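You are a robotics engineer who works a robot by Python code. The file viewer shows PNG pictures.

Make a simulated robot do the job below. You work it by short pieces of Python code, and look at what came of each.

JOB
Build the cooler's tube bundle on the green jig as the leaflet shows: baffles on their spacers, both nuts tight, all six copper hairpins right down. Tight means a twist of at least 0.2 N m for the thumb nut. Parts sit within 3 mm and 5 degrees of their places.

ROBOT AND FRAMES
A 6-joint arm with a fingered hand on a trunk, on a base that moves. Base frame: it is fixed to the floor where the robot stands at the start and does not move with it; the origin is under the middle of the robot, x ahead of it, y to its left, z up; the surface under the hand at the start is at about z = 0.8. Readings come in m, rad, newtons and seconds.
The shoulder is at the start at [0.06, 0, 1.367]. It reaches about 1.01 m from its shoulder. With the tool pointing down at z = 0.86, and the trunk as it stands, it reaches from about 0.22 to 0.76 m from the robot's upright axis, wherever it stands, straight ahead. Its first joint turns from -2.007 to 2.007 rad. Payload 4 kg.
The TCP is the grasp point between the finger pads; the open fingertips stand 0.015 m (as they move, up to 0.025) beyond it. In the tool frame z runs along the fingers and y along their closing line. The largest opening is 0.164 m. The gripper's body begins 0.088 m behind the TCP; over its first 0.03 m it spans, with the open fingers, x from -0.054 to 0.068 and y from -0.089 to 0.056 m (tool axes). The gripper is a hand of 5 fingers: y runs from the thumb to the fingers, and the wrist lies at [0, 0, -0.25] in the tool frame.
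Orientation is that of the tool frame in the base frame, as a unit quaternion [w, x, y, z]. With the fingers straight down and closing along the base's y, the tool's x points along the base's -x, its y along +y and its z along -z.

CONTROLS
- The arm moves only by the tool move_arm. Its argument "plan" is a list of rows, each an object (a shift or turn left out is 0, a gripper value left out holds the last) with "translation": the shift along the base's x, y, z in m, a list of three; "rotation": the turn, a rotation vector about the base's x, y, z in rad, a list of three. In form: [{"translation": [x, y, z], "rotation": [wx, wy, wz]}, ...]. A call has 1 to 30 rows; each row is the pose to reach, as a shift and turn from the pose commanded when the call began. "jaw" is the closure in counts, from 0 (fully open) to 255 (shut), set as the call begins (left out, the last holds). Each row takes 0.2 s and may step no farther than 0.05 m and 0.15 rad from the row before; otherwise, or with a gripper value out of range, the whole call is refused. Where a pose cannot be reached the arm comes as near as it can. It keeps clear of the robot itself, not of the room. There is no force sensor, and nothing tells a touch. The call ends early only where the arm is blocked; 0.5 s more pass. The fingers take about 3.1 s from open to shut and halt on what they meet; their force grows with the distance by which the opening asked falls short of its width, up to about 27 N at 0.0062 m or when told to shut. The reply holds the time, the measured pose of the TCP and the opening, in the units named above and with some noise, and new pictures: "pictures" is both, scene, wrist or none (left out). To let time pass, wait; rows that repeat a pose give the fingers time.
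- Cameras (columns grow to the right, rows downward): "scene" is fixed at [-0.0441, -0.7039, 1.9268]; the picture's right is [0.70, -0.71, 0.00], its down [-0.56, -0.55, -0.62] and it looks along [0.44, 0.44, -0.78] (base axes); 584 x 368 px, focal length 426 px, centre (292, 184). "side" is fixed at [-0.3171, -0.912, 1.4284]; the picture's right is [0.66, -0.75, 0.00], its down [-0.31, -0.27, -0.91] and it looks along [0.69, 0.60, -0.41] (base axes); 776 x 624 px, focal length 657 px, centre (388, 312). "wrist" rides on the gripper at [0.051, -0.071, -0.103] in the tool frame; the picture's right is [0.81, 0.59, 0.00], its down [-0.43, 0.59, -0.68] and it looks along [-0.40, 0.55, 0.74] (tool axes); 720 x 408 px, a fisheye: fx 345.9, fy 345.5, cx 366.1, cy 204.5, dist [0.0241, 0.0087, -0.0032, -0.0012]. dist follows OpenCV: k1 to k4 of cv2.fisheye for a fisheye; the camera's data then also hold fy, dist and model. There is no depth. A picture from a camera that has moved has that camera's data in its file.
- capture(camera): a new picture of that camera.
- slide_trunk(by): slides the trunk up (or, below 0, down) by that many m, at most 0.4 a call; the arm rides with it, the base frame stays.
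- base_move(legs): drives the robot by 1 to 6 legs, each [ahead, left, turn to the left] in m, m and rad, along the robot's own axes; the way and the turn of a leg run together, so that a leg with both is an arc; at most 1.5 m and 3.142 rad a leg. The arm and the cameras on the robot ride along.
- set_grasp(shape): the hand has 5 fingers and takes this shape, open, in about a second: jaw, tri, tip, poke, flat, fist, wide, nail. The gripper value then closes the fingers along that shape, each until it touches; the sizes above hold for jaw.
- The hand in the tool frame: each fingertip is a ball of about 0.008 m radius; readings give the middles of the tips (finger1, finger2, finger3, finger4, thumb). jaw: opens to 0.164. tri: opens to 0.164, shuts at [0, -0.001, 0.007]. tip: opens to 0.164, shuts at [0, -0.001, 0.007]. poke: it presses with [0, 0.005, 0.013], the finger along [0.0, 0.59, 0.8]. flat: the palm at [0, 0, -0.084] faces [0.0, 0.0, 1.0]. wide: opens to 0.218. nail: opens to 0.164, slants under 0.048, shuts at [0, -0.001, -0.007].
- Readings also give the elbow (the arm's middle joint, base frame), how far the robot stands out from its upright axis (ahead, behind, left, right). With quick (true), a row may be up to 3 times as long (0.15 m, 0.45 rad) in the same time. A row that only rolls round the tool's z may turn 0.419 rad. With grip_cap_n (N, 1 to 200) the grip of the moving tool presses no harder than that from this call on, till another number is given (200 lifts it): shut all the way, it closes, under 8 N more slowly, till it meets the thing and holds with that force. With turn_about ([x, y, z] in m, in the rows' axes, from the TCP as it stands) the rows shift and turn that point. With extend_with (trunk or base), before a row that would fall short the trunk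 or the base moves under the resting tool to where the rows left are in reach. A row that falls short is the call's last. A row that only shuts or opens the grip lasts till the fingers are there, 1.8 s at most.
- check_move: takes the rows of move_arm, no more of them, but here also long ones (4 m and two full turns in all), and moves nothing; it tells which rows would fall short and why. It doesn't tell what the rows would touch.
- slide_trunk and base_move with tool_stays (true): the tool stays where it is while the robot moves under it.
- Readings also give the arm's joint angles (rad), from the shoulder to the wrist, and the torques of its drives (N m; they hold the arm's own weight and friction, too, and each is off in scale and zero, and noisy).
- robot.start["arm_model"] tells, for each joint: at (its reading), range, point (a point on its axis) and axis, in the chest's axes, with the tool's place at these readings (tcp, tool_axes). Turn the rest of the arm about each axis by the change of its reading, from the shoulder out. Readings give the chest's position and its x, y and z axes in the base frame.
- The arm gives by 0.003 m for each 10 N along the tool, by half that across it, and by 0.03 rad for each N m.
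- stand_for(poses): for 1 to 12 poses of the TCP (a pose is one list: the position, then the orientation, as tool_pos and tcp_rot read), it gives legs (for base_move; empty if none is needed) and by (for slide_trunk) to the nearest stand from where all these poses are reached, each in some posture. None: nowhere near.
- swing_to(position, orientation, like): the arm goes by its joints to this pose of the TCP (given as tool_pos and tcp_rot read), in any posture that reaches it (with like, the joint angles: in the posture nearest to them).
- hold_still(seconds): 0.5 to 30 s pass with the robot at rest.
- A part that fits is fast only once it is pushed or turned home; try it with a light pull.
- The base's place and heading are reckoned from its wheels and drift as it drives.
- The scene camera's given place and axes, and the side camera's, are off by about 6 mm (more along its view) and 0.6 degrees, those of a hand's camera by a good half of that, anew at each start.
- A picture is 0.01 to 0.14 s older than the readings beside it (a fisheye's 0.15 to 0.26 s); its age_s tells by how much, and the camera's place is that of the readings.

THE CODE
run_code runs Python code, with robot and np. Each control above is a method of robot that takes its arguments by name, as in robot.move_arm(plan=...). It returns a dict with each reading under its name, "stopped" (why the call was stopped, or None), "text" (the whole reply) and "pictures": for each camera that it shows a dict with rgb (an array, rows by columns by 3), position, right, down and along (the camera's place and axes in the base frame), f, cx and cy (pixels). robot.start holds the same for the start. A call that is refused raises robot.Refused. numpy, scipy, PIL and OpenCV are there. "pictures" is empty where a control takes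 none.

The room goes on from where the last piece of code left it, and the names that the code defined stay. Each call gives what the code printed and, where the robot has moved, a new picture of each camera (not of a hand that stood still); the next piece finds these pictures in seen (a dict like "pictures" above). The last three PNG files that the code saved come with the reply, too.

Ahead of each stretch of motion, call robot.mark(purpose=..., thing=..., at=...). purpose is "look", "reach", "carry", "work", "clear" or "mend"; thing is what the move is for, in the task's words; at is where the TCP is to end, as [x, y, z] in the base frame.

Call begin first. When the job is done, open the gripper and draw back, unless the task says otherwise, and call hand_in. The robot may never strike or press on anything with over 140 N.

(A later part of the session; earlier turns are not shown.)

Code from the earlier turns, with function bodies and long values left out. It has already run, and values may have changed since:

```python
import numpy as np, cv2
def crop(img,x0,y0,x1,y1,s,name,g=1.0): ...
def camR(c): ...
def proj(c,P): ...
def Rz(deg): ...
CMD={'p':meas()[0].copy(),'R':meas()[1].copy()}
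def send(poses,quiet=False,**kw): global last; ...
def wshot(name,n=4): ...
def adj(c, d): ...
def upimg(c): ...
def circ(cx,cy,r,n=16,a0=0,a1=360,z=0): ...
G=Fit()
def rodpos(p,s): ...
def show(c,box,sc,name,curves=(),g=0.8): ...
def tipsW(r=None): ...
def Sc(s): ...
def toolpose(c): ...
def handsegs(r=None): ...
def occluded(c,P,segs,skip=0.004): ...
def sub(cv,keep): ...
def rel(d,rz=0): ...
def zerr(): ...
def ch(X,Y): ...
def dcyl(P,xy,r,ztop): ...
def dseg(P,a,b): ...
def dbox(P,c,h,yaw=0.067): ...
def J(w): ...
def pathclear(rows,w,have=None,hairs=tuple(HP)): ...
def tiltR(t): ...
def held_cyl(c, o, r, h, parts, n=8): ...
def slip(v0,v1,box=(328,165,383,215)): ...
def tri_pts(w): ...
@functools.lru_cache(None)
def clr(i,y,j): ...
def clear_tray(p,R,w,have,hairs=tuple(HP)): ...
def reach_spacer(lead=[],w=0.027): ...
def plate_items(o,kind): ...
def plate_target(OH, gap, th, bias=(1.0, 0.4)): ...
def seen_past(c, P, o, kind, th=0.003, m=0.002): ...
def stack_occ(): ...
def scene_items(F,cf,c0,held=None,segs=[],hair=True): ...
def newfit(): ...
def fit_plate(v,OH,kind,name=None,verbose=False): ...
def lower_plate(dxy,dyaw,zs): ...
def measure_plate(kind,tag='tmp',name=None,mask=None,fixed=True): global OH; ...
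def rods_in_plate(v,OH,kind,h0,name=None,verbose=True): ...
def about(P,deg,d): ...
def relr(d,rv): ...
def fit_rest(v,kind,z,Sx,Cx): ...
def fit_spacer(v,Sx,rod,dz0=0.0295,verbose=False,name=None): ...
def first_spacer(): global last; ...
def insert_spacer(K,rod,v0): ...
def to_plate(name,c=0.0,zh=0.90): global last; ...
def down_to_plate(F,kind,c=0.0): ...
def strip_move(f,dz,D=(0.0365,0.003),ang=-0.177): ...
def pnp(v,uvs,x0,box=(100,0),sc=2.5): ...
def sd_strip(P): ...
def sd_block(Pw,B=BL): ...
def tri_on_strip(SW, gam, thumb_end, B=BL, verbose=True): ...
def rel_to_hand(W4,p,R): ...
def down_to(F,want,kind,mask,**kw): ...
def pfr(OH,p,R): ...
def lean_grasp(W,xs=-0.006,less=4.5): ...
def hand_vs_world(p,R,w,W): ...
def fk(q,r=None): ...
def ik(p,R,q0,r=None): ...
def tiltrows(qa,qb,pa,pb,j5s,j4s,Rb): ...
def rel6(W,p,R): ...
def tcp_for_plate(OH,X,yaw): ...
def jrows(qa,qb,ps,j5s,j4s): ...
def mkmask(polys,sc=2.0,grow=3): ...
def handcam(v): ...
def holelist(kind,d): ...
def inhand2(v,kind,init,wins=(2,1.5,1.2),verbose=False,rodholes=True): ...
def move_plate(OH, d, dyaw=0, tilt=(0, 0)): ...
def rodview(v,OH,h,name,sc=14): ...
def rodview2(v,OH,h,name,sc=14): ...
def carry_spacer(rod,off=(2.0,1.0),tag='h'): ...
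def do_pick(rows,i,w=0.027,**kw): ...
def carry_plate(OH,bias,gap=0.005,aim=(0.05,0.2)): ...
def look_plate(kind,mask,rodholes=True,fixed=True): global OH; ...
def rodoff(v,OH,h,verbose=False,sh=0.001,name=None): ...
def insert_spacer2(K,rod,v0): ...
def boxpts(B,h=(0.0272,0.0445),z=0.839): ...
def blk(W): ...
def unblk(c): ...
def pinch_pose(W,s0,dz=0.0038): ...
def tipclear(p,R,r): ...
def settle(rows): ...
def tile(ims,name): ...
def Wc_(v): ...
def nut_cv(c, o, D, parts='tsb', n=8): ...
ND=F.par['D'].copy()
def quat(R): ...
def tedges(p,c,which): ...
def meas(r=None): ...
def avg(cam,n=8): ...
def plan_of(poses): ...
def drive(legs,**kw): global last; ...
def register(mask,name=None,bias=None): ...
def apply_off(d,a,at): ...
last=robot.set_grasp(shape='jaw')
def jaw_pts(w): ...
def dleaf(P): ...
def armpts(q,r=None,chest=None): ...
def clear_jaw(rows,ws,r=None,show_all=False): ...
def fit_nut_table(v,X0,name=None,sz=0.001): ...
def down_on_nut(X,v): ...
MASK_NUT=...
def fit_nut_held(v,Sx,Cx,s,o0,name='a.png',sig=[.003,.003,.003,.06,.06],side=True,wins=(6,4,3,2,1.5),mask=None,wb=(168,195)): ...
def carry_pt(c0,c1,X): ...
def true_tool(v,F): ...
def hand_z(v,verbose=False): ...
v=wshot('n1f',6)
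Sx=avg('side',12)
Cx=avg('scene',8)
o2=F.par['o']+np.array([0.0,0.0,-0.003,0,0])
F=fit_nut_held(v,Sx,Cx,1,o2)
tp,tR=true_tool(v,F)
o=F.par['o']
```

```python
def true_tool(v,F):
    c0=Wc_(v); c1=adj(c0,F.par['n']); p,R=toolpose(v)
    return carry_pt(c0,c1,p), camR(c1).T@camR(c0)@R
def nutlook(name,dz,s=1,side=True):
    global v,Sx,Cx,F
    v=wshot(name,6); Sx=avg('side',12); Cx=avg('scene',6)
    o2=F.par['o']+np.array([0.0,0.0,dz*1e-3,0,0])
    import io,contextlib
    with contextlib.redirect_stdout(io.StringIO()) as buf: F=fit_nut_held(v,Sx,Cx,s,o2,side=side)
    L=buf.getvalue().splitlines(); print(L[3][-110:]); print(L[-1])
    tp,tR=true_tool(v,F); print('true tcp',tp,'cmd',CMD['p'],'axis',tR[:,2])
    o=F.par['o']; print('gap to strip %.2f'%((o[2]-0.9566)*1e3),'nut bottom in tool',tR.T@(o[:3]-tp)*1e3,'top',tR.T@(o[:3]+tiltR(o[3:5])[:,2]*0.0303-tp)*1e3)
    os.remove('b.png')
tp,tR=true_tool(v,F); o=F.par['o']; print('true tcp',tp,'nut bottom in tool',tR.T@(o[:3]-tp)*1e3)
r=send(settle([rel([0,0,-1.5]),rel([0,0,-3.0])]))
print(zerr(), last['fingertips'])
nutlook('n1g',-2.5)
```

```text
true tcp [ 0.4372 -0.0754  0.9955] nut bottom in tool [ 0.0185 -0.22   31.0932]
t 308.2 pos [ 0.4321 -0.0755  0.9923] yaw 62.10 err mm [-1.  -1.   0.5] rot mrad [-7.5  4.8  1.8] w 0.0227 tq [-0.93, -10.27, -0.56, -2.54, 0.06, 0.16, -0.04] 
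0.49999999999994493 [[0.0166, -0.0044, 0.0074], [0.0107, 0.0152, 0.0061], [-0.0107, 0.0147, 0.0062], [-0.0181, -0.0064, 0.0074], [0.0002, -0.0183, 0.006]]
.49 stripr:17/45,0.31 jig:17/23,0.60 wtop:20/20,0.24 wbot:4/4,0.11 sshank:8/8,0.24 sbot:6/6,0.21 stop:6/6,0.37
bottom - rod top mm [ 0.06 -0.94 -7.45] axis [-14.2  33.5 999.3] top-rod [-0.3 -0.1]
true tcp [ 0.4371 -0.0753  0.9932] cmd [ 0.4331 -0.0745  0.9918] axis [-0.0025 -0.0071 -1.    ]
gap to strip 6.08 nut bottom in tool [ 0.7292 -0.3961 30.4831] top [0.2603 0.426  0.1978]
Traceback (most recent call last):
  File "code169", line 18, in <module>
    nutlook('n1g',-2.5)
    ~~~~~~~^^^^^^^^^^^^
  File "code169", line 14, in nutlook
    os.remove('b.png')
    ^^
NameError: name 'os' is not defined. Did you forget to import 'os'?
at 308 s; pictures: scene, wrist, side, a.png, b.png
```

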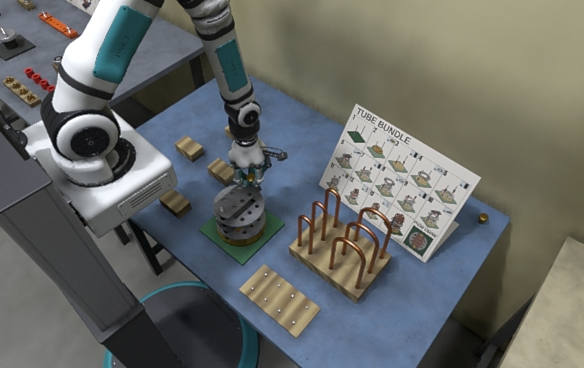

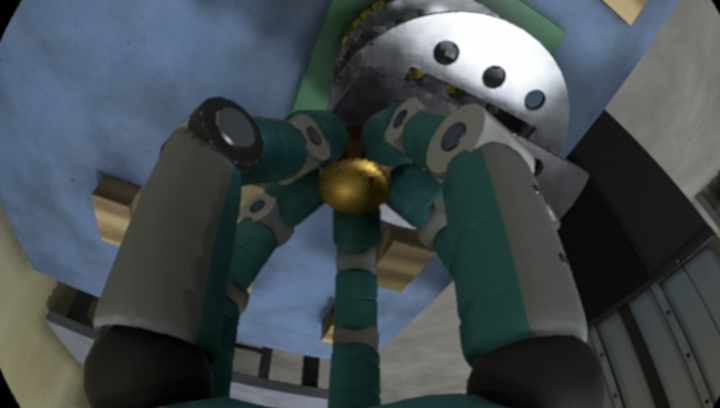

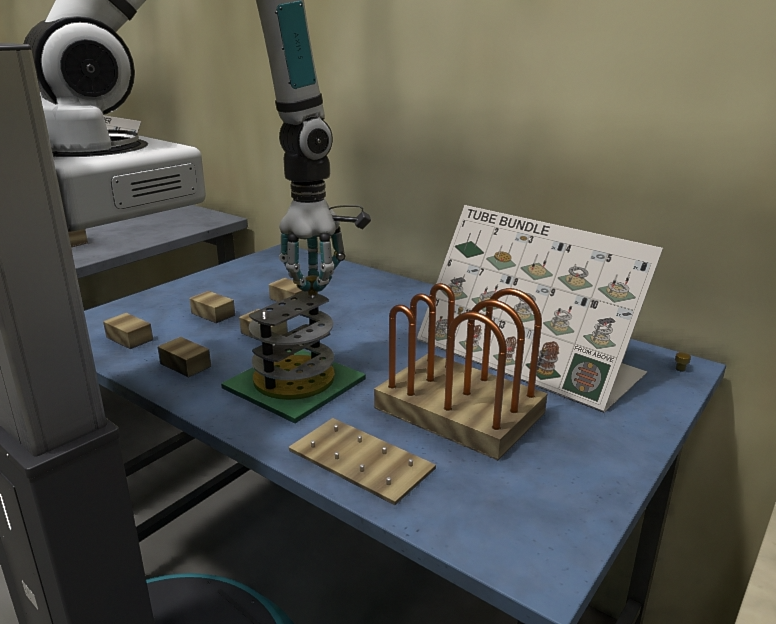

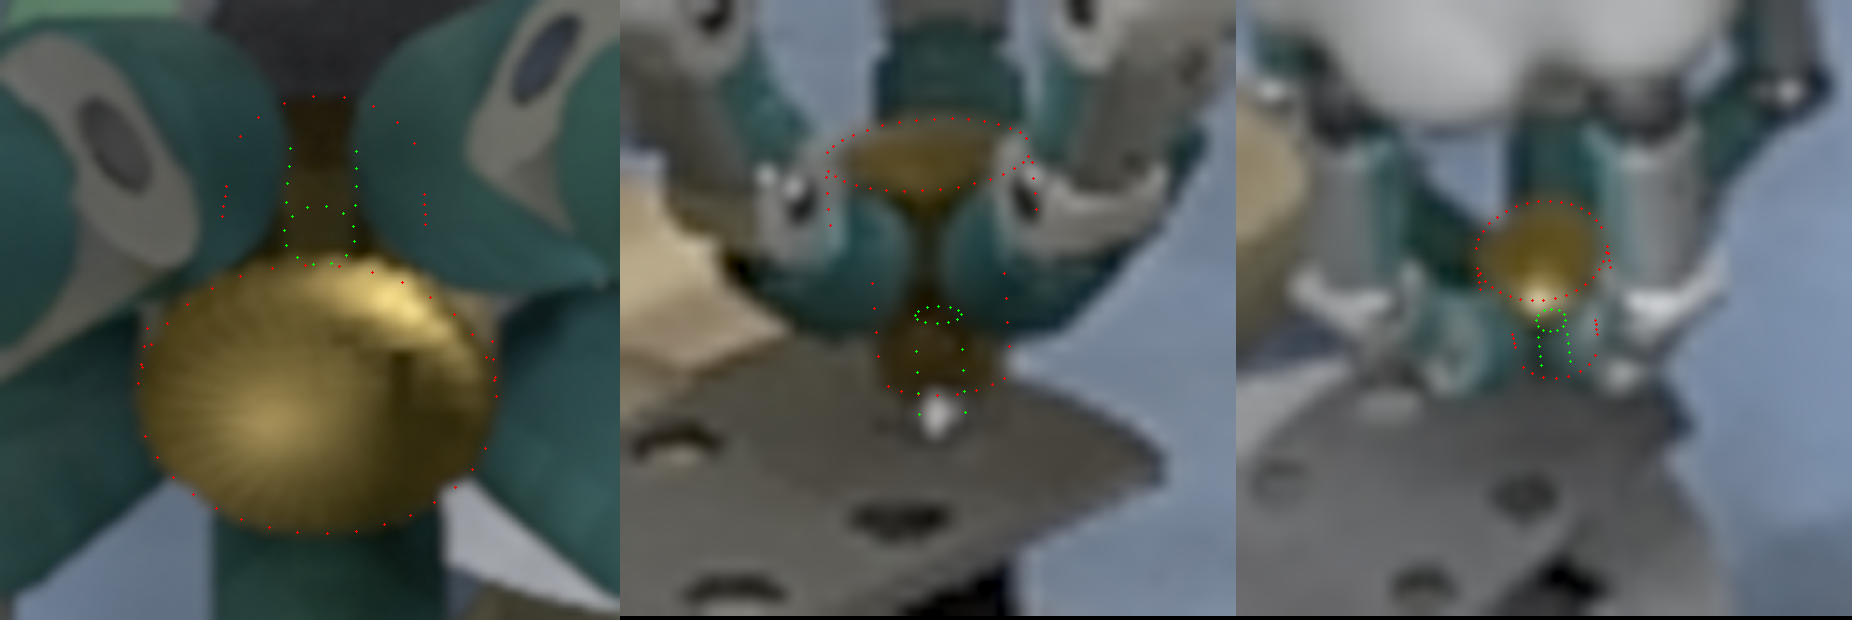

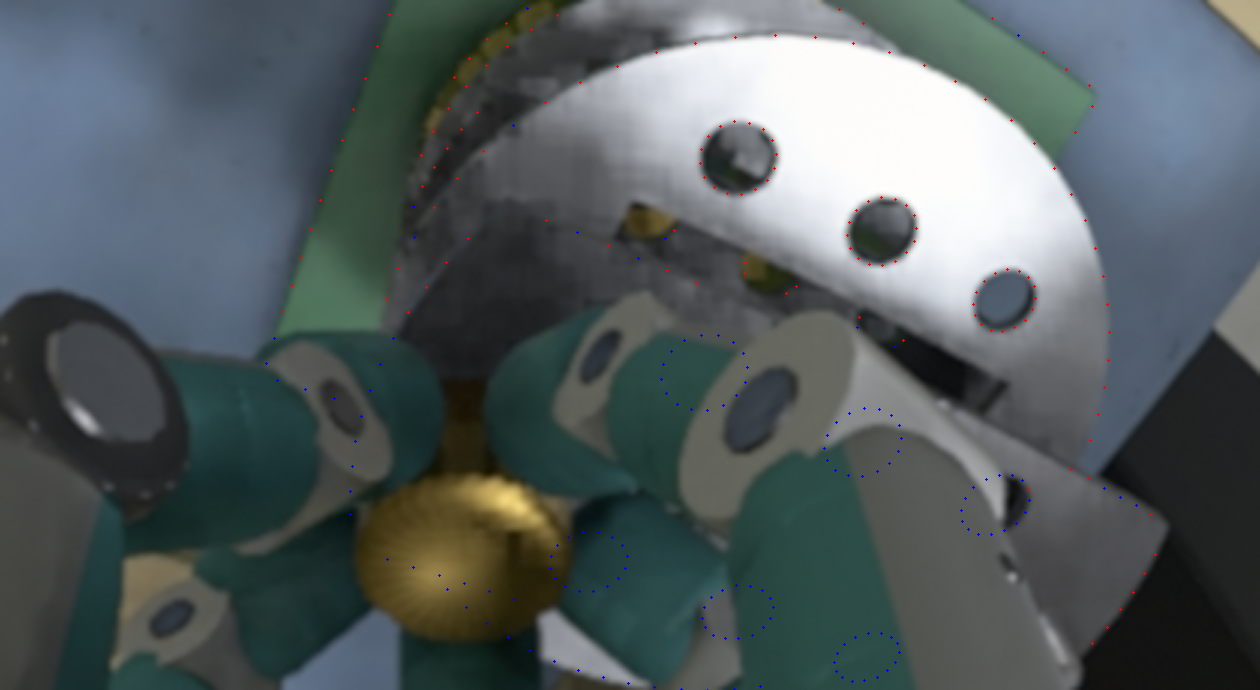

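```python
import os
def screw_rows(deg,dz,rs=0.28,dxy=(0,0)):
    a=np.radians(abs(deg)); n=int(np.ceil(a/rs))+1; w=np.ones(n); w[0]=w[-1]=0.5; t=np.cumsum(w)/w.sum()
    return [(CMD['p']+np.array([dxy[0],dxy[1],dz])*1e-3*x,Rz(deg*x)@CMD['R']) for x in t]
for dz in (0,-1.0):
    try: print(dz,robot.check_move(plan=plan_of(screw_rows(-120,dz)))['text'][:300])
    except Exception as e: print('ref',e)
robot.mark(purpose='work',thing='thumb nut',at=[float(x) for x in CMD['p']+[0,0,-0.006]])
r=send(screw_rows(-120,0))
print(zerr(), last['fingertips'], last['joint angles'])
```

```text
0 every row is in reach
fingertips at the last pose, as now bent (base frame): [[0.42, -0.064, 0.984], [0.44, -0.058, 0.985], [0.452, -0.077, 0.985], [0.438, -0.094, 0.984], [0.417, -0.086, 0.985]]
-1.0 every row is in reach
fingertips at the last pose, as now bent (base frame): [[0.42, -0.064, 0.983], [0.44, -0.058, 0.984], [0.452, -0.077, 0.984], [0.438, -0.094, 0.983], [0.417, -0.086, 0.984]]
t 310.4 pos [ 0.4323 -0.0751  0.9919] yaw -57.90 err mm [-0.8 -0.6  0.1] rot mrad [0.2 4.5 1.8] w 0.0228 tq [0.21, -10.46, -0.57, -4.34, -0.08, -0.06, 0.0] 
0.09999999999998899 [[0.0166, -0.0044, 0.0074], [0.0107, 0.0152, 0.0061], [-0.0101, 0.0141, 0.0063], [-0.0181, -0.0064, 0.0074], [0.0002, -0.0183, 0.006]] [0.229, 0.602, 0.0, 2.379, 0.009, 0.166, -0.799]
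at 310 s; pictures: scene, wrist, side
```

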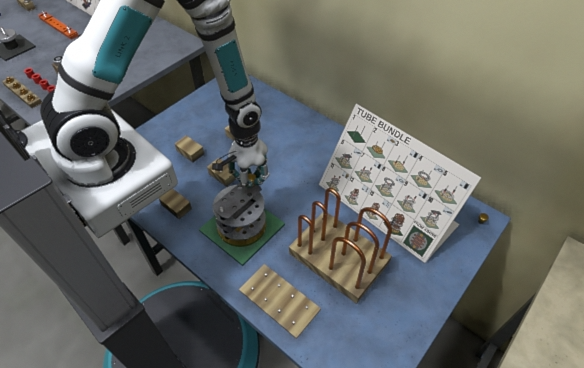

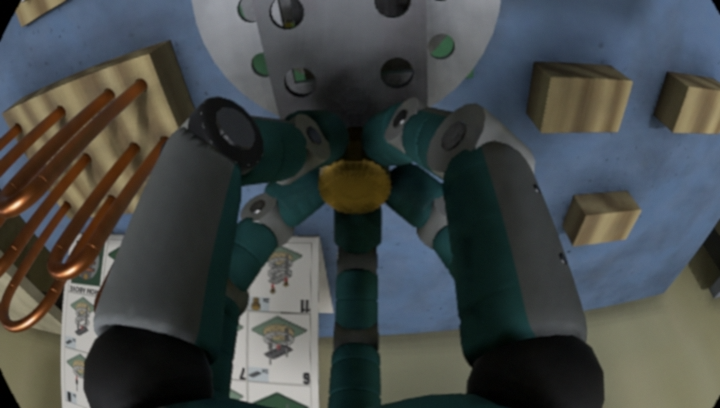

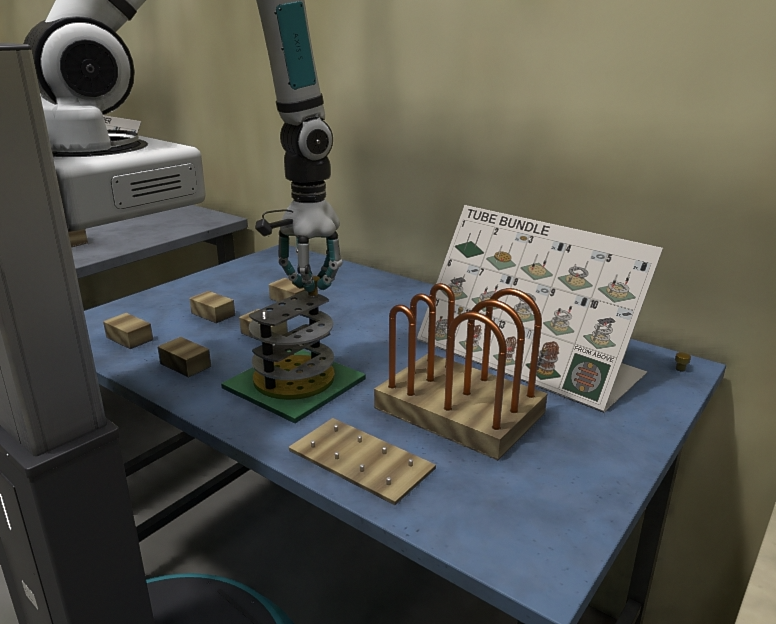

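```python
nutlook('n1h',-0.7)
def tqs(n=8):
    T=[];P=[]
    for i in range(n):
        r=robot.capture(camera='scene')
        if 'joint torques' in r: T.append(r['joint torques']); P.append(r['tool_pos'])
    return np.array(T),np.array(P)
r=robot.capture(camera='scene'); print(r.keys(), r['text'][:400])
```

```text
striph:37/59,0.67 stripr:0/22,-1.00 wtop:20/20,0.22 wbot:4/4,0.12 sshank:8/8,0.06 sbot:6/6,0.08 stop:5/6,0.33
bottom - rod top mm [-1.5  -1.8  -7.69] axis [ 16.5  10.2 999.8] top-rod [-1.08 -1.54]
true tcp [ 0.4359 -0.0775  0.993 ] cmd [ 0.4331 -0.0745  0.9918] axis [-0.0038  0.0013 -1.    ]
gap to strip 5.85 nut bottom in tool [ 0.3907 -0.1793 30.5583] top [0.4796 0.3336 0.2627]
dict_keys(['stopped', 'text', 'taken', 'pictures']) taken
at 310 s; pictures: a.png
```

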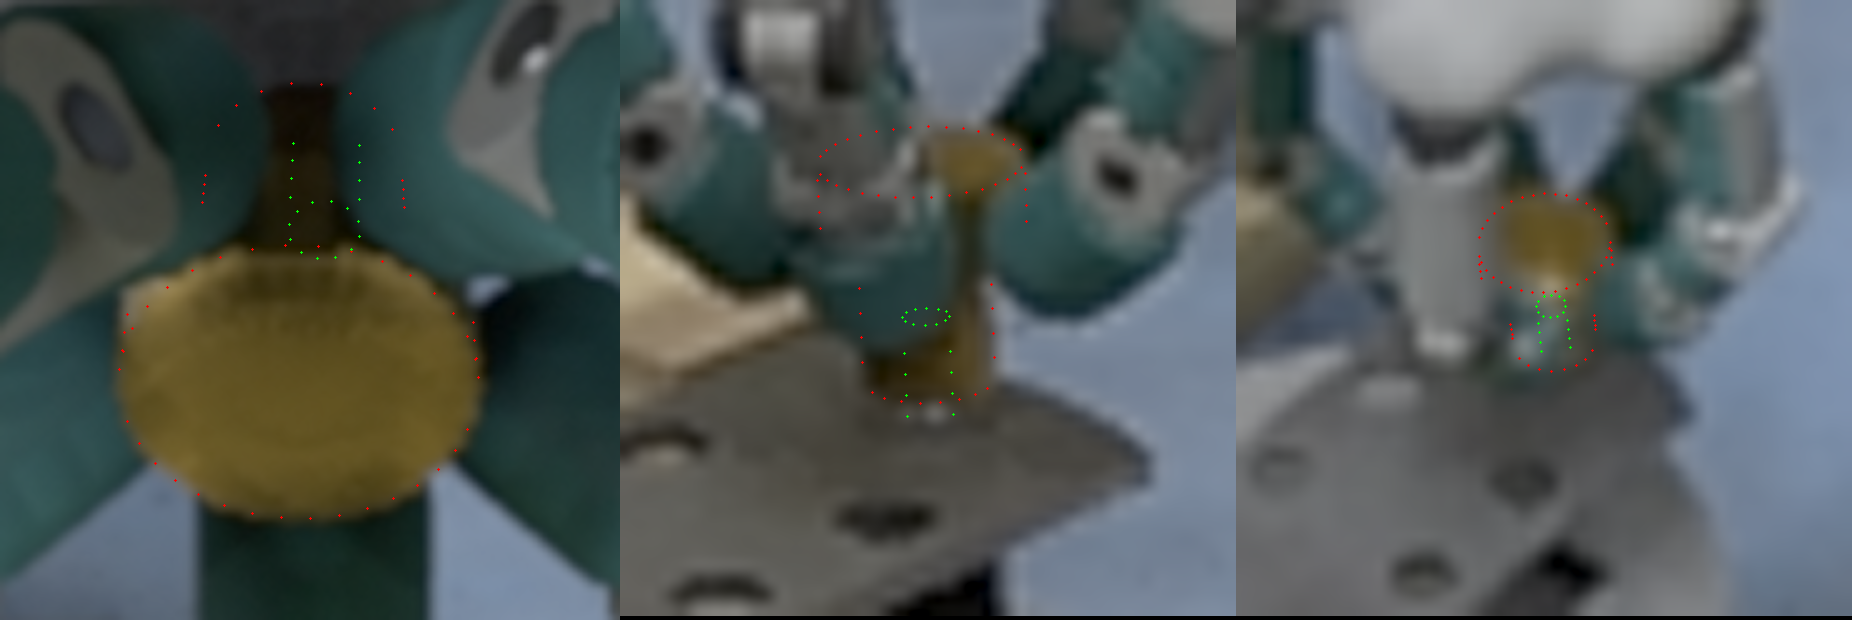

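```python
print(last["joints allow a turn about the tool's z of"])
try:
    r=send(screw_rows(-212,-1.2))
except robot.Refused as e:
    print('refused',e); r=send(screw_rows(-212,-1.2,rs=0.145))
print(zerr(), last['fingertips'], last['joint angles'])
nutlook('n1i',-1.0)
```

```text
[3.84, -2.269]
t 313.7 pos [ 0.4351 -0.076   0.9914] yaw 90.00 err mm [ 2.  -1.5  0.8] rot mrad [-2.8  2.8 -0. ] w 0.022 tq [-0.55, -10.41, -0.57, -2.06, 0.01, 0.24, -0.02] 
0.7999999999999119 [[0.0184, -0.005, 0.006], [0.0107, 0.0152, 0.0061], [-0.0106, 0.0149, 0.0058], [-0.0181, -0.0064, 0.0074], [0.0002, -0.0183, 0.006]] [0.225, 0.604, 0.0, 2.381, -0.021, 0.157, 2.934]
.00 stripr:5/46,0.67 jig:20/32,0.86 wtop:19/20,0.13 wbot:0/4,-1.00 sshank:8/8,0.12 sbot:6/6,0.27 stop:5/6,0.14
bottom - rod top mm [-0.62 -0.95 -8.75] axis [ 36.6 -56.  997.8] top-rod [ 0.3  -2.35]
true tcp [ 0.4372 -0.077   0.9915] cmd [ 0.4331 -0.0745  0.9906] axis [ 0.0003 -0.0078 -1.    ]
gap to strip 4.79 nut bottom in tool [-0.8615  0.8267 30.1289] top [ 1.073  -0.2873 -0.0887]
at 314 s; pictures: scene, wrist, side, a.png
```

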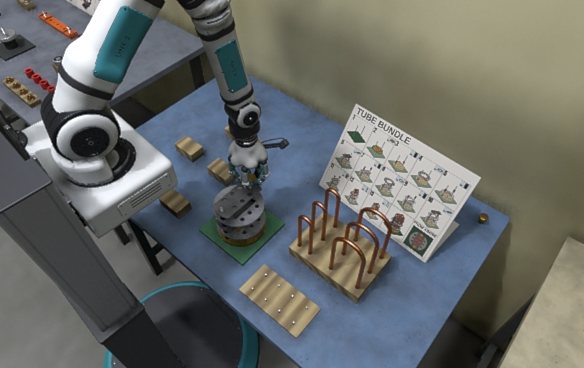

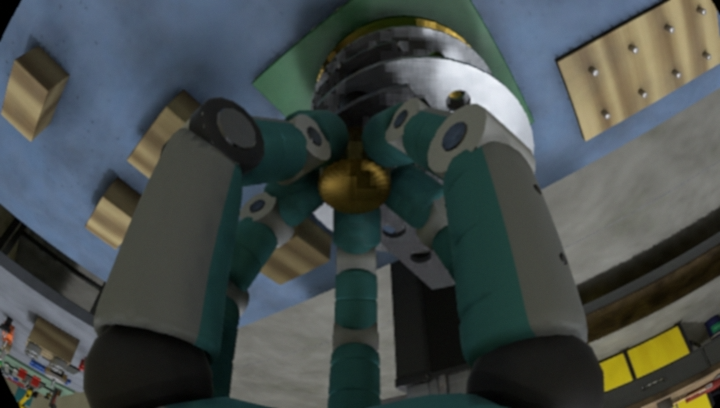

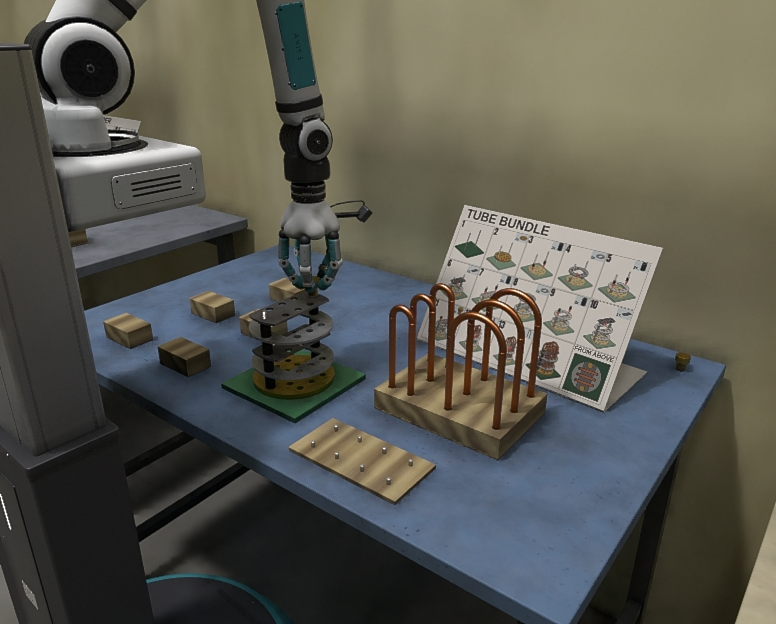

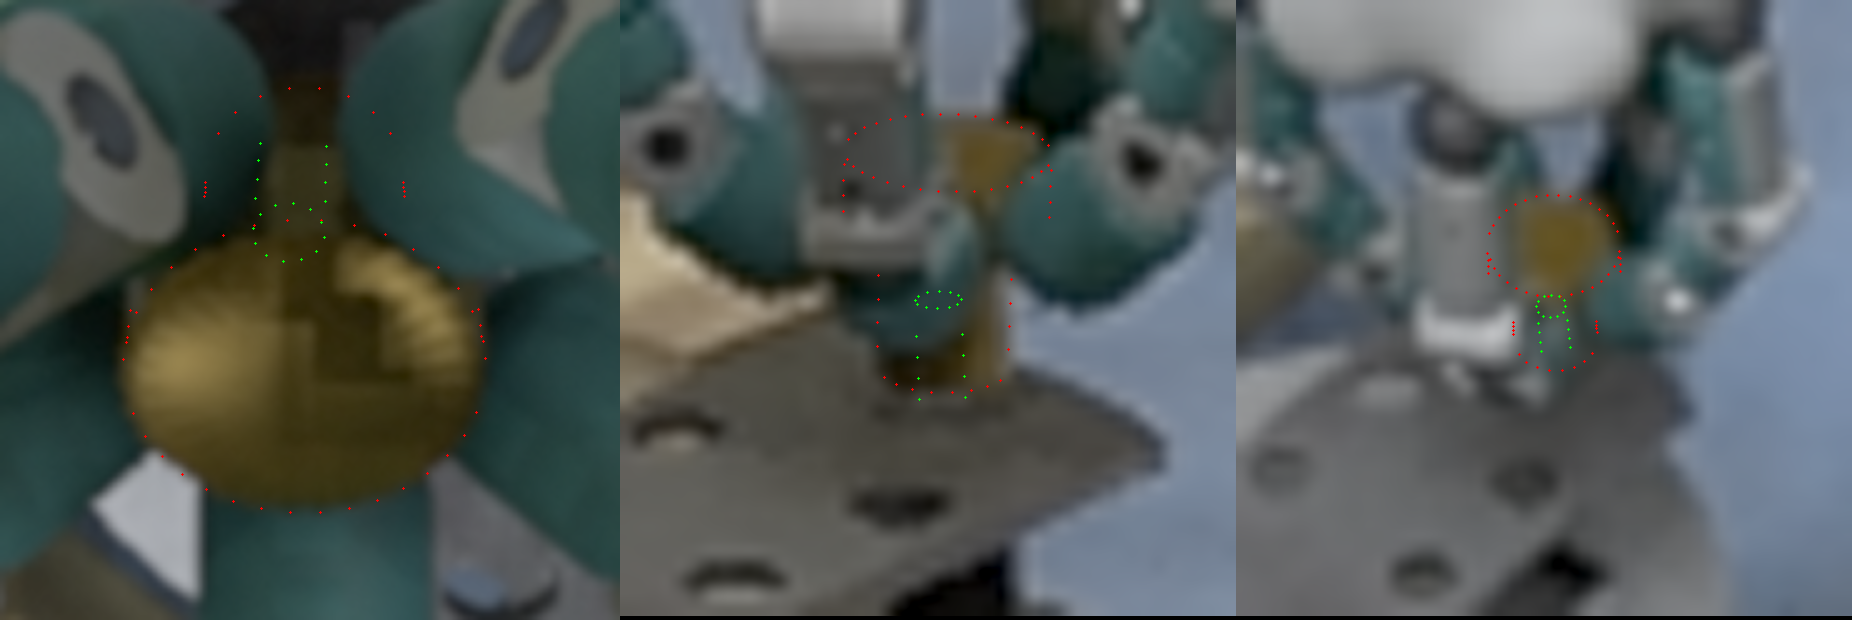

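```python
def roll_back(dz=0.0,w=0.040,to=-2.95,dxy=(0,0)):
    deg=np.degrees(last['joint angles'][6]-to)
    rows=[(CMD['p'].copy(),CMD['R'].copy())]+screw_rows(deg,dz,rs=0.40,dxy=dxy)
    return send(rows,jaw=J(w))
r=roll_back(dz=1.2)
print(last['fingertips'], last['joint angles'])
v=wshot('n1j',6); Sx=avg('side',16); Cx=avg('scene',6)
crop(v['rgbf'],180,0,620,300,3,'w.png',0.7)
```

```text
t 318.6 pos [ 0.4335 -0.0756  0.9915] yaw 67.83 err mm [ 0.4 -1.1 -0.3] rot mrad [-1.7  6.1 12.2] w 0.0396 tq [0.78, -11.34, -0.5, -3.77, -0.01, -0.07, -0.04] 
[[0.027, -0.008, 0.007], [0.0162, 0.0231, 0.0059], [-0.0163, 0.0226, 0.0075], [-0.027, -0.0083, 0.0069], [0.0001, -0.0277, 0.0063]] [0.223, 0.607, 0.0, 2.377, -0.019, 0.161, -2.958]
at 319 s; pictures: scene, wrist, side, w.png
```

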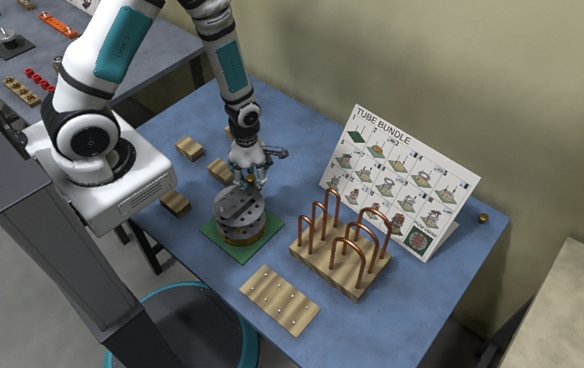

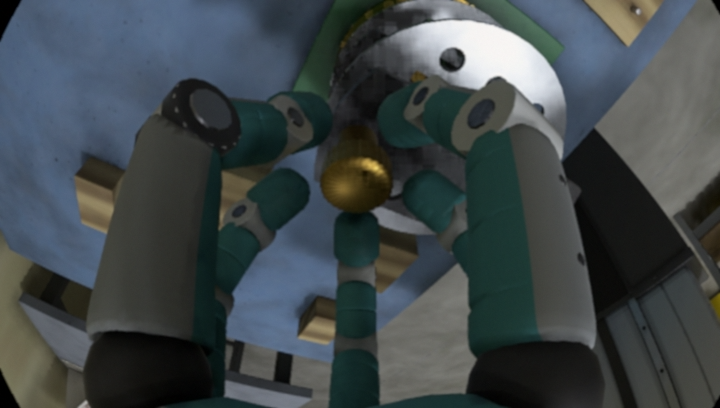

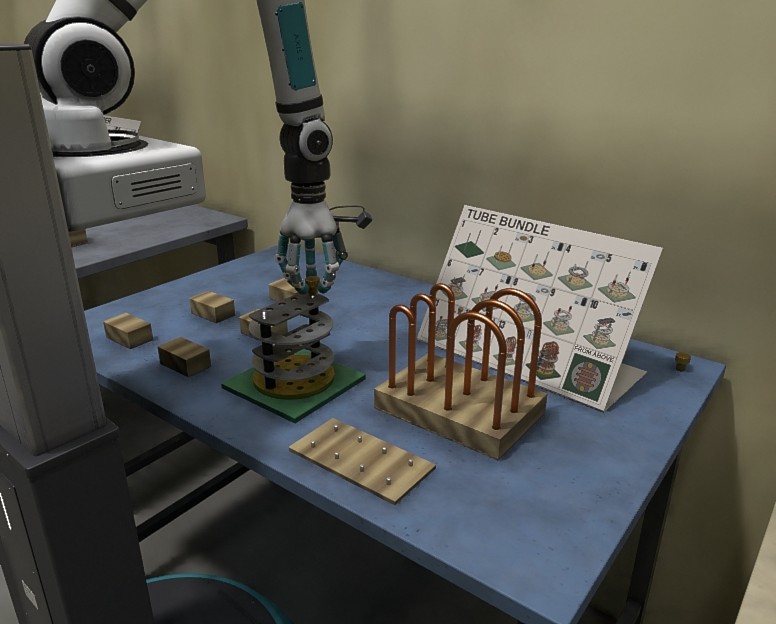

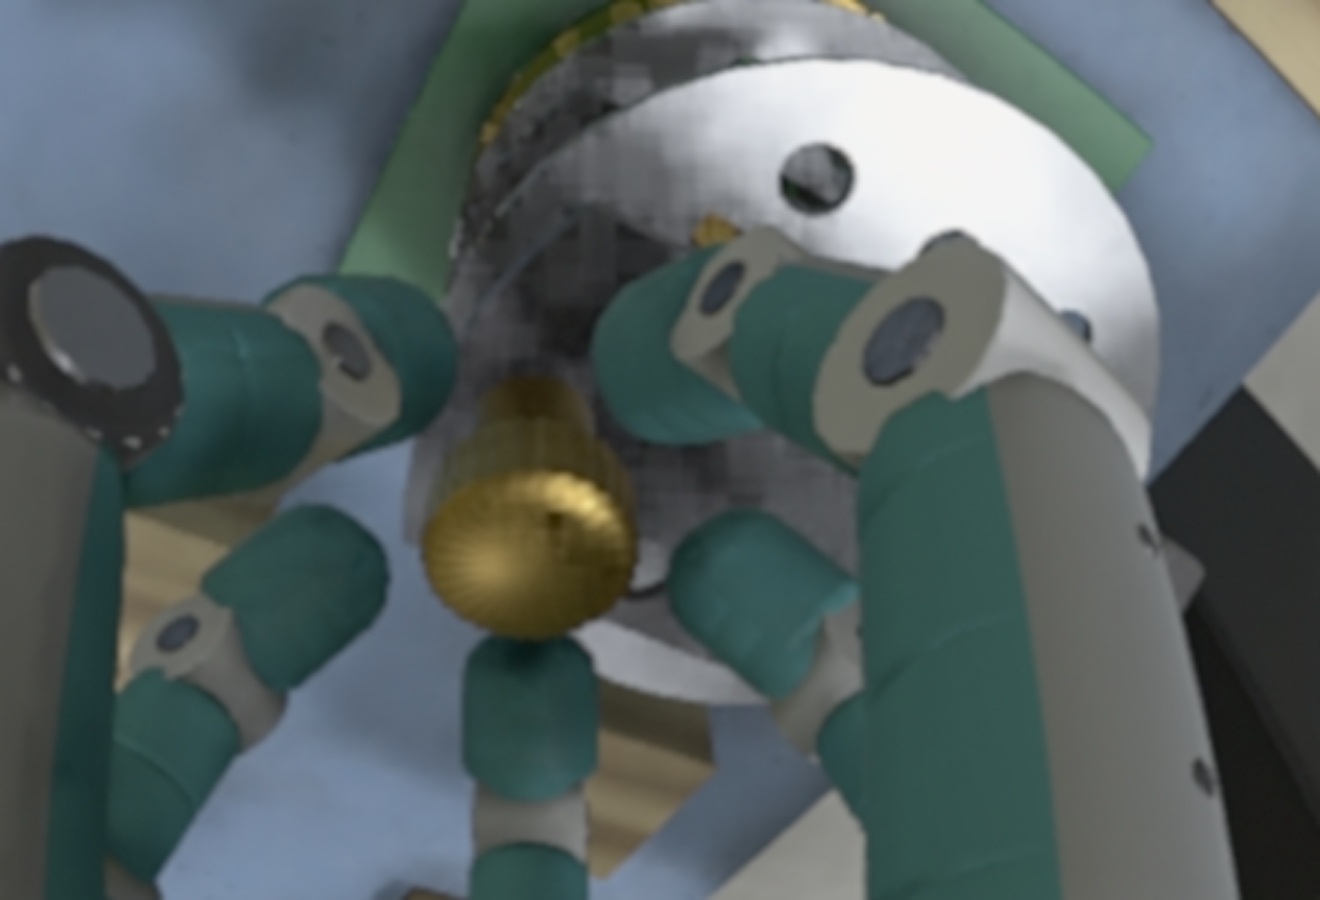

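```python
MASK_NUTOPEN=mkmask([[(160,816),(165,700),(180,600),(230,400),(295,235),(330,200),(345,170),(380,155),(430,175),(470,200),(535,205),(560,182),(620,182),(665,220),(662,265),(600,300),(620,345),(620,390),(560,450),(500,570),(440,680),(440,816)],
 [(668,816),(668,440),(690,422),(740,422),(760,445),(765,816)],
 [(755,235),(790,185),(860,150),(900,170),(960,170),(990,150),(1030,180),(1110,260),(1150,400),(1195,680),(1215,740),(1215,816),(935,816),(935,560),(870,490),(805,400),(815,350),(850,338),(920,360),(925,305),(860,280),(800,298),(765,280)]])
def fit_nut_rod(v,Sx,s,z0,name='a.png',mask=None,side=True,verbose=False,sxy=0.0005):
    F=newfit(); v['mask']=MASK_NUTOPEN if mask is None else mask; upimg(v); upimg(Sx)
    c0=Wc_(v); cf=lambda p:adj(c0,p['n'])
    scene_items(F,cf,c0,None,[],hair=False)
    F.solve((6,4,3,2,1.5),thr=4,free=['n','dr'],verbose=verbose)
    F.add('o',np.r_[rodpos(G.par,s)[:2],z0,0,0],[sxy,sxy,.003,.01,.01]); F.add('ND',ND,[.0001,.0002,.0003,.0004])
    F.item('wn',cf,lambda p,c:nut_cv(c,p['o'],p['ND'],'tUsb'))
    cs=Sc(Sx); F.add('ds',np.zeros(6),[.0002]*3+[1e-5]*3); cfs=lambda p:adj(cs,p['ds'])
    if side:
        P=nut_cv(cs,F.par['o'],ND,'tsb')[0]; keep=~occluded(cs,P,[(t,t+[0,0,0.004],0.0095) for t in tipsW()]+handsegs(),skip=0.004)
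        if keep.sum()>2: F.item('sn',cfs,lambda p,c:sub(nut_cv(c,p['o'],p['ND'],'tsb'),keep))
    F.solve((5,3,2,1.5),thr=4,free=['n','dr','o','ds','ND'],verbose=verbose)
    p=F.par; ims=[]
    for c,sc,hw,dz in ((cf(p),5,62,0.02),(cfs(p),14,22,0.012)):
        u=proj(c,p['o'][:3]+[0,0,dz]).astype(int); box=(u[0]-hw,u[1]-hw,u[0]+hw,u[1]+hw)
        ims.append(show(c,box,sc,None,[nut_cv(c,p['o'],p['ND'],'tUsb')[0],circ(*rodpos(p,s)[:2],0.0086,16,z=0.9566)[0]],0.7))
    ims.append(show(c,box,sc,None,[],0.7)); tile(ims,name)
    tp,tR=true_tool(v,F); o=p['o']
    print('gap %.2f top %.4f'%((o[2]-0.9566)*1e3,o[2]+p['ND'][2]),'nut-rod',np.round((o[:2]-rodpos(p,s)[:2])*1e3,2),'tcp-nut top',np.round((tp-o[:3]-[0,0,p['ND'][2]])*1e3,2),'true-cmd',np.round((tp-CMD['p'])*1e3,2))
    return F
F=fit_nut_rod(v,Sx,1,0.9614,verbose=True)
```

```text
sheetr:6/7,0.26 ringr:14/16,0.34 striph:0/10,-1.00 stripr:7/7,0.50 ringh:19/48,0.16 ringr:35/48,0.26 striph:8/96,0.27 stripr:9/45,0.67 jig:14/26,0.48
n [-0.02 -4.65  2.56 -3.11  0.22 -1.23] +- [1.33 1.26 1.87 0.29 0.24 0.25]
dr [0.18] +- [0.06]
sheetr:5/7,0.18 ringr:14/16,0.26 striph:0/10,-1.00 stripr:7/7,0.53 ringh:19/48,0.15 ringr:35/48,0.24 striph:8/96,0.31 stripr:10/45,0.80 jig:17/26,1.13 wn:36/48,0.21 sn:19/19,0.12
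n [ 1.16 -3.55  2.67 -3.38  0.5  -1.27] +- [1.39 1.32 1.81 0.29 0.25 0.24]
dr [0.16] +- [0.06]
o [436.71 -76.01 961.62   2.79   2.91] +- [0.18 0.23 0.34 7.27 5.55]
ds [-0.05  0.01 -0.01  0.    0.    0.  ] +- [0.18 0.19 0.2  0.01 0.01 0.01]
ND [13.41  8.74 30.39 10.81] +- [0.06 0.08 0.22 0.33]
gap 5.02 top 0.9920 nut-rod [-0.25 -0.59] tcp-nut top [ 0.32  1.97 -0.46] true-cmd [ 3.96  0.47 -0.26]
at 319 s; pictures: a.png
```

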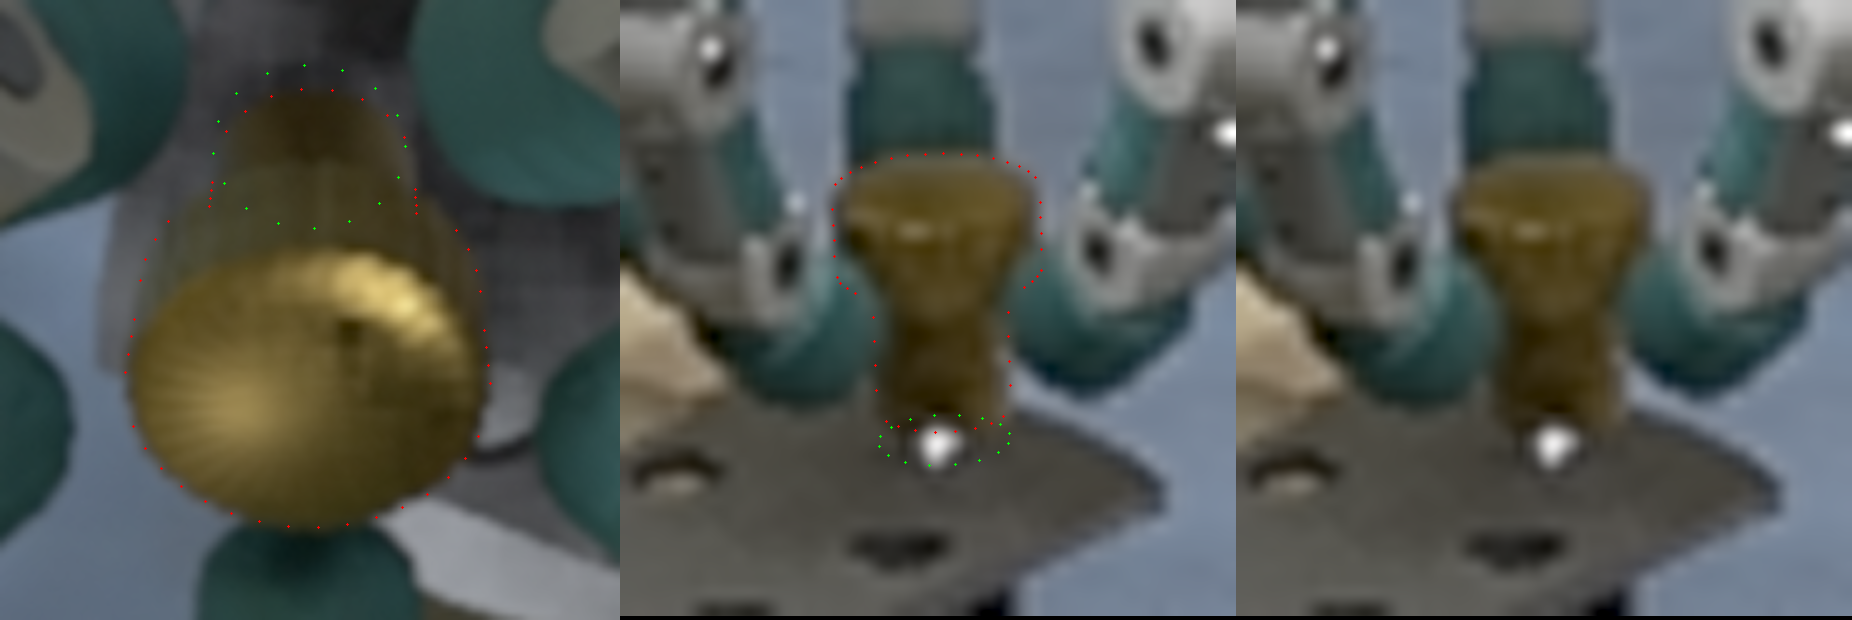

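```python
def stroke(dz=-1.3,to=2.94,cap=10,rs=0.30):
    deg=np.degrees(last['joint angles'][6]-to)
    rows=[(CMD['p'].copy(),CMD['R'].copy())]+screw_rows(deg,dz,rs=rs)
    r=send(rows,jaw=255,grip_cap_n=cap); print(r['fingertips'],r['joint angles']); return r
stroke(-1.5)
roll_back(dz=0.6)
v=wshot('n1k',6); Sx=avg('side',16)
F=fit_nut_rod(v,Sx,1,0.9604)
```

```text
t 324.3 pos [ 0.4327 -0.0753  0.9895] yaw 89.43 err mm [-0.4 -0.8 -0.8] rot mrad [-4.2  1.4  4.1] w 0.0236 tq [-0.39, -13.29, -0.5, -4.65, -0.08, -0.34, -0.07] 
[[0.0176, -0.0059, 0.0057], [0.0108, 0.016, 0.006], [-0.0112, 0.0145, 0.0059], [-0.0178, -0.0056, 0.0059], [0.0, -0.0182, 0.006]] [0.222, 0.613, 0.0, 2.379, -0.03, 0.15, 2.958]
t 329.3 pos [ 0.4338 -0.0748  0.9896] yaw 67.98 err mm [ 0.7 -0.3 -1.3] rot mrad [-4.5  6.6  4.9] w 0.0416 tq [-0.45, -12.05, -0.46, -3.92, -0.07, 0.1, -0.03] 
gap 3.70 top 0.9908 nut-rod [-0.27 -0.37] tcp-nut top [ 0.57  1.41 -0.28] true-cmd [ 4.2   0.14 -0.4 ]
at 329 s; pictures: scene, wrist, side, a.png
```

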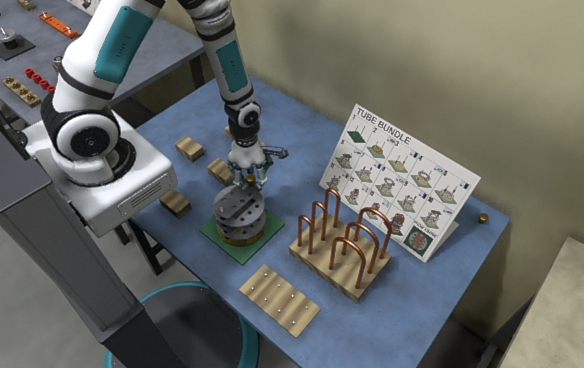

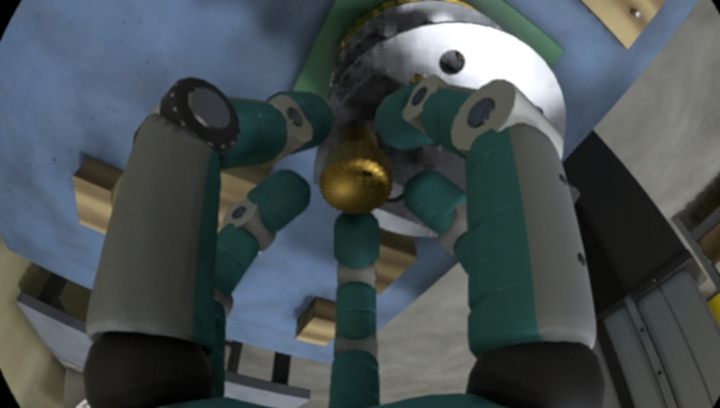

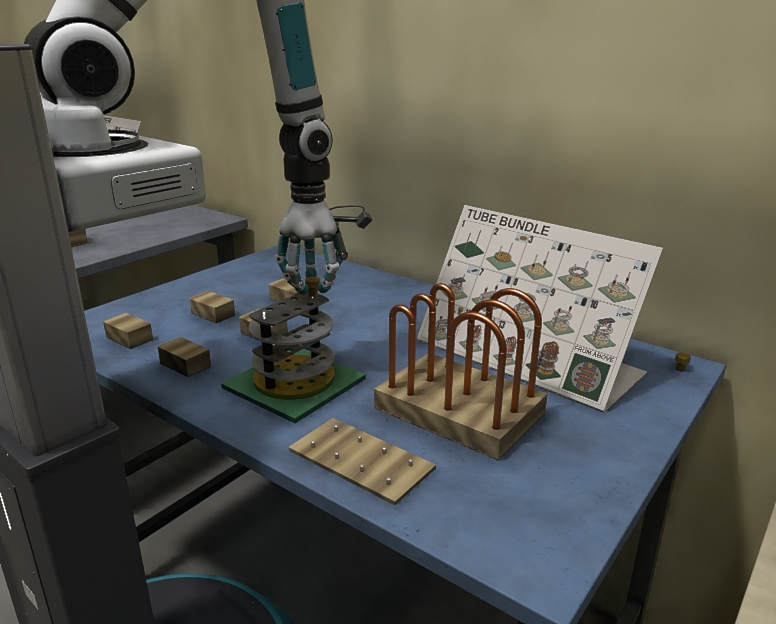

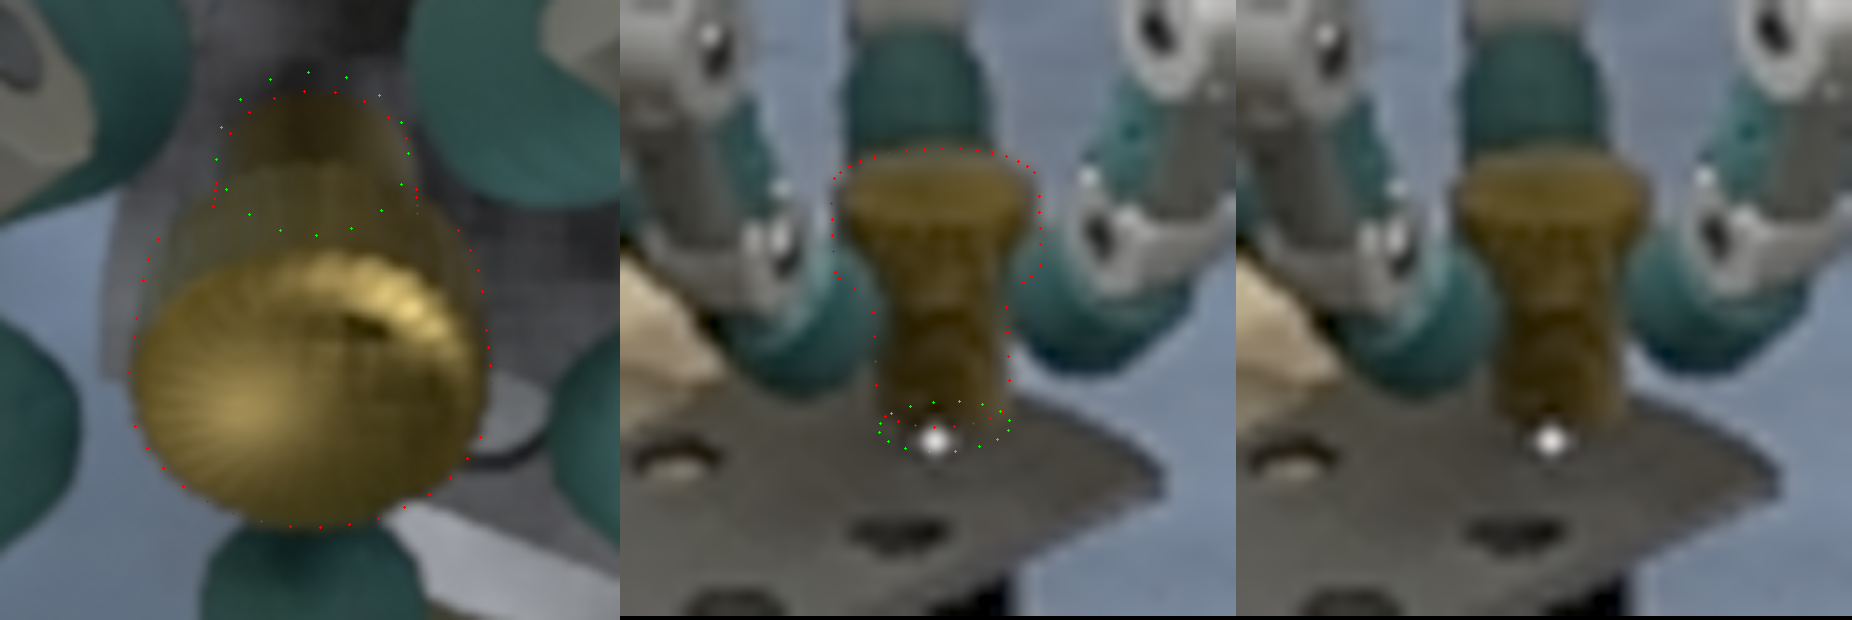

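```python
for k in range(2):
    stroke(-1.3)
    roll_back(dz=0.0)
    v=wshot('n1l%d'%k,6); Sx=avg('side',16)
    F=fit_nut_rod(v,Sx,1,F.par['o'][2]-0.0013)
```

```text
t 335.0 pos [ 0.434  -0.0765  0.9891] yaw 91.30 err mm [ 0.9 -2.  -0.5] rot mrad [-4.2 -1.5  0.6] w 0.0228 tq [0.52, -11.2, -0.54, -1.64, -0.22, 1.03, 0.06] 
[[0.0181, -0.0053, 0.0054], [0.0107, 0.0164, 0.0063], [-0.0107, 0.0142, 0.0057], [-0.0165, -0.0049, 0.0057], [0.0006, -0.0196, 0.0068]] [0.225, 0.609, 0.0, 2.382, -0.019, 0.147, 2.911]
t 339.9 pos [ 0.434  -0.0762  0.9888] yaw 67.41 err mm [ 0.9 -1.7 -0.8] rot mrad [-4.4  6.7  5.9] w 0.0398 tq [0.24, -11.71, -0.6, -3.82, -0.1, 0.17, -0.01] 
gap 2.18 top 0.9893 nut-rod [-0.16 -0.32] tcp-nut top [ 0.01  1.55 -0.45] true-cmd [ 3.75  0.33 -0.74]
t 345.4 pos [ 0.433  -0.0759  0.9883] yaw 90.65 err mm [-0.1 -1.4 -0. ] rot mrad [-9.9  1.4  2.3] w 0.0212 tq [-0.41, -12.43, -0.44, -3.99, -0.05, -0.2, -0.09] 
[[0.018, -0.0059, 0.0073], [0.0113, 0.0153, 0.0069], [-0.0108, 0.015, 0.0055], [-0.0172, -0.0061, 0.0058], [0.0004, -0.0193, 0.0065]] [0.222, 0.616, 0.0, 2.379, -0.051, 0.147, 2.957]
t 350.2 pos [ 0.4328 -0.076   0.9885] yaw 69.54 err mm [-0.3 -1.5  0.2] rot mrad [-0.6  4.4 10.1] w 0.0404 tq [-0.54, -11.81, -0.59, -3.66, -0.06, 0.16, -0.01] 
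gap 1.04 top 0.9882 nut-rod [-0.24 -0.31] tcp-nut top [-0.18  1.   -0.82] true-cmd [ 3.47 -0.21 -0.87]
at 350 s; pictures: scene, wrist, side, a.png
```

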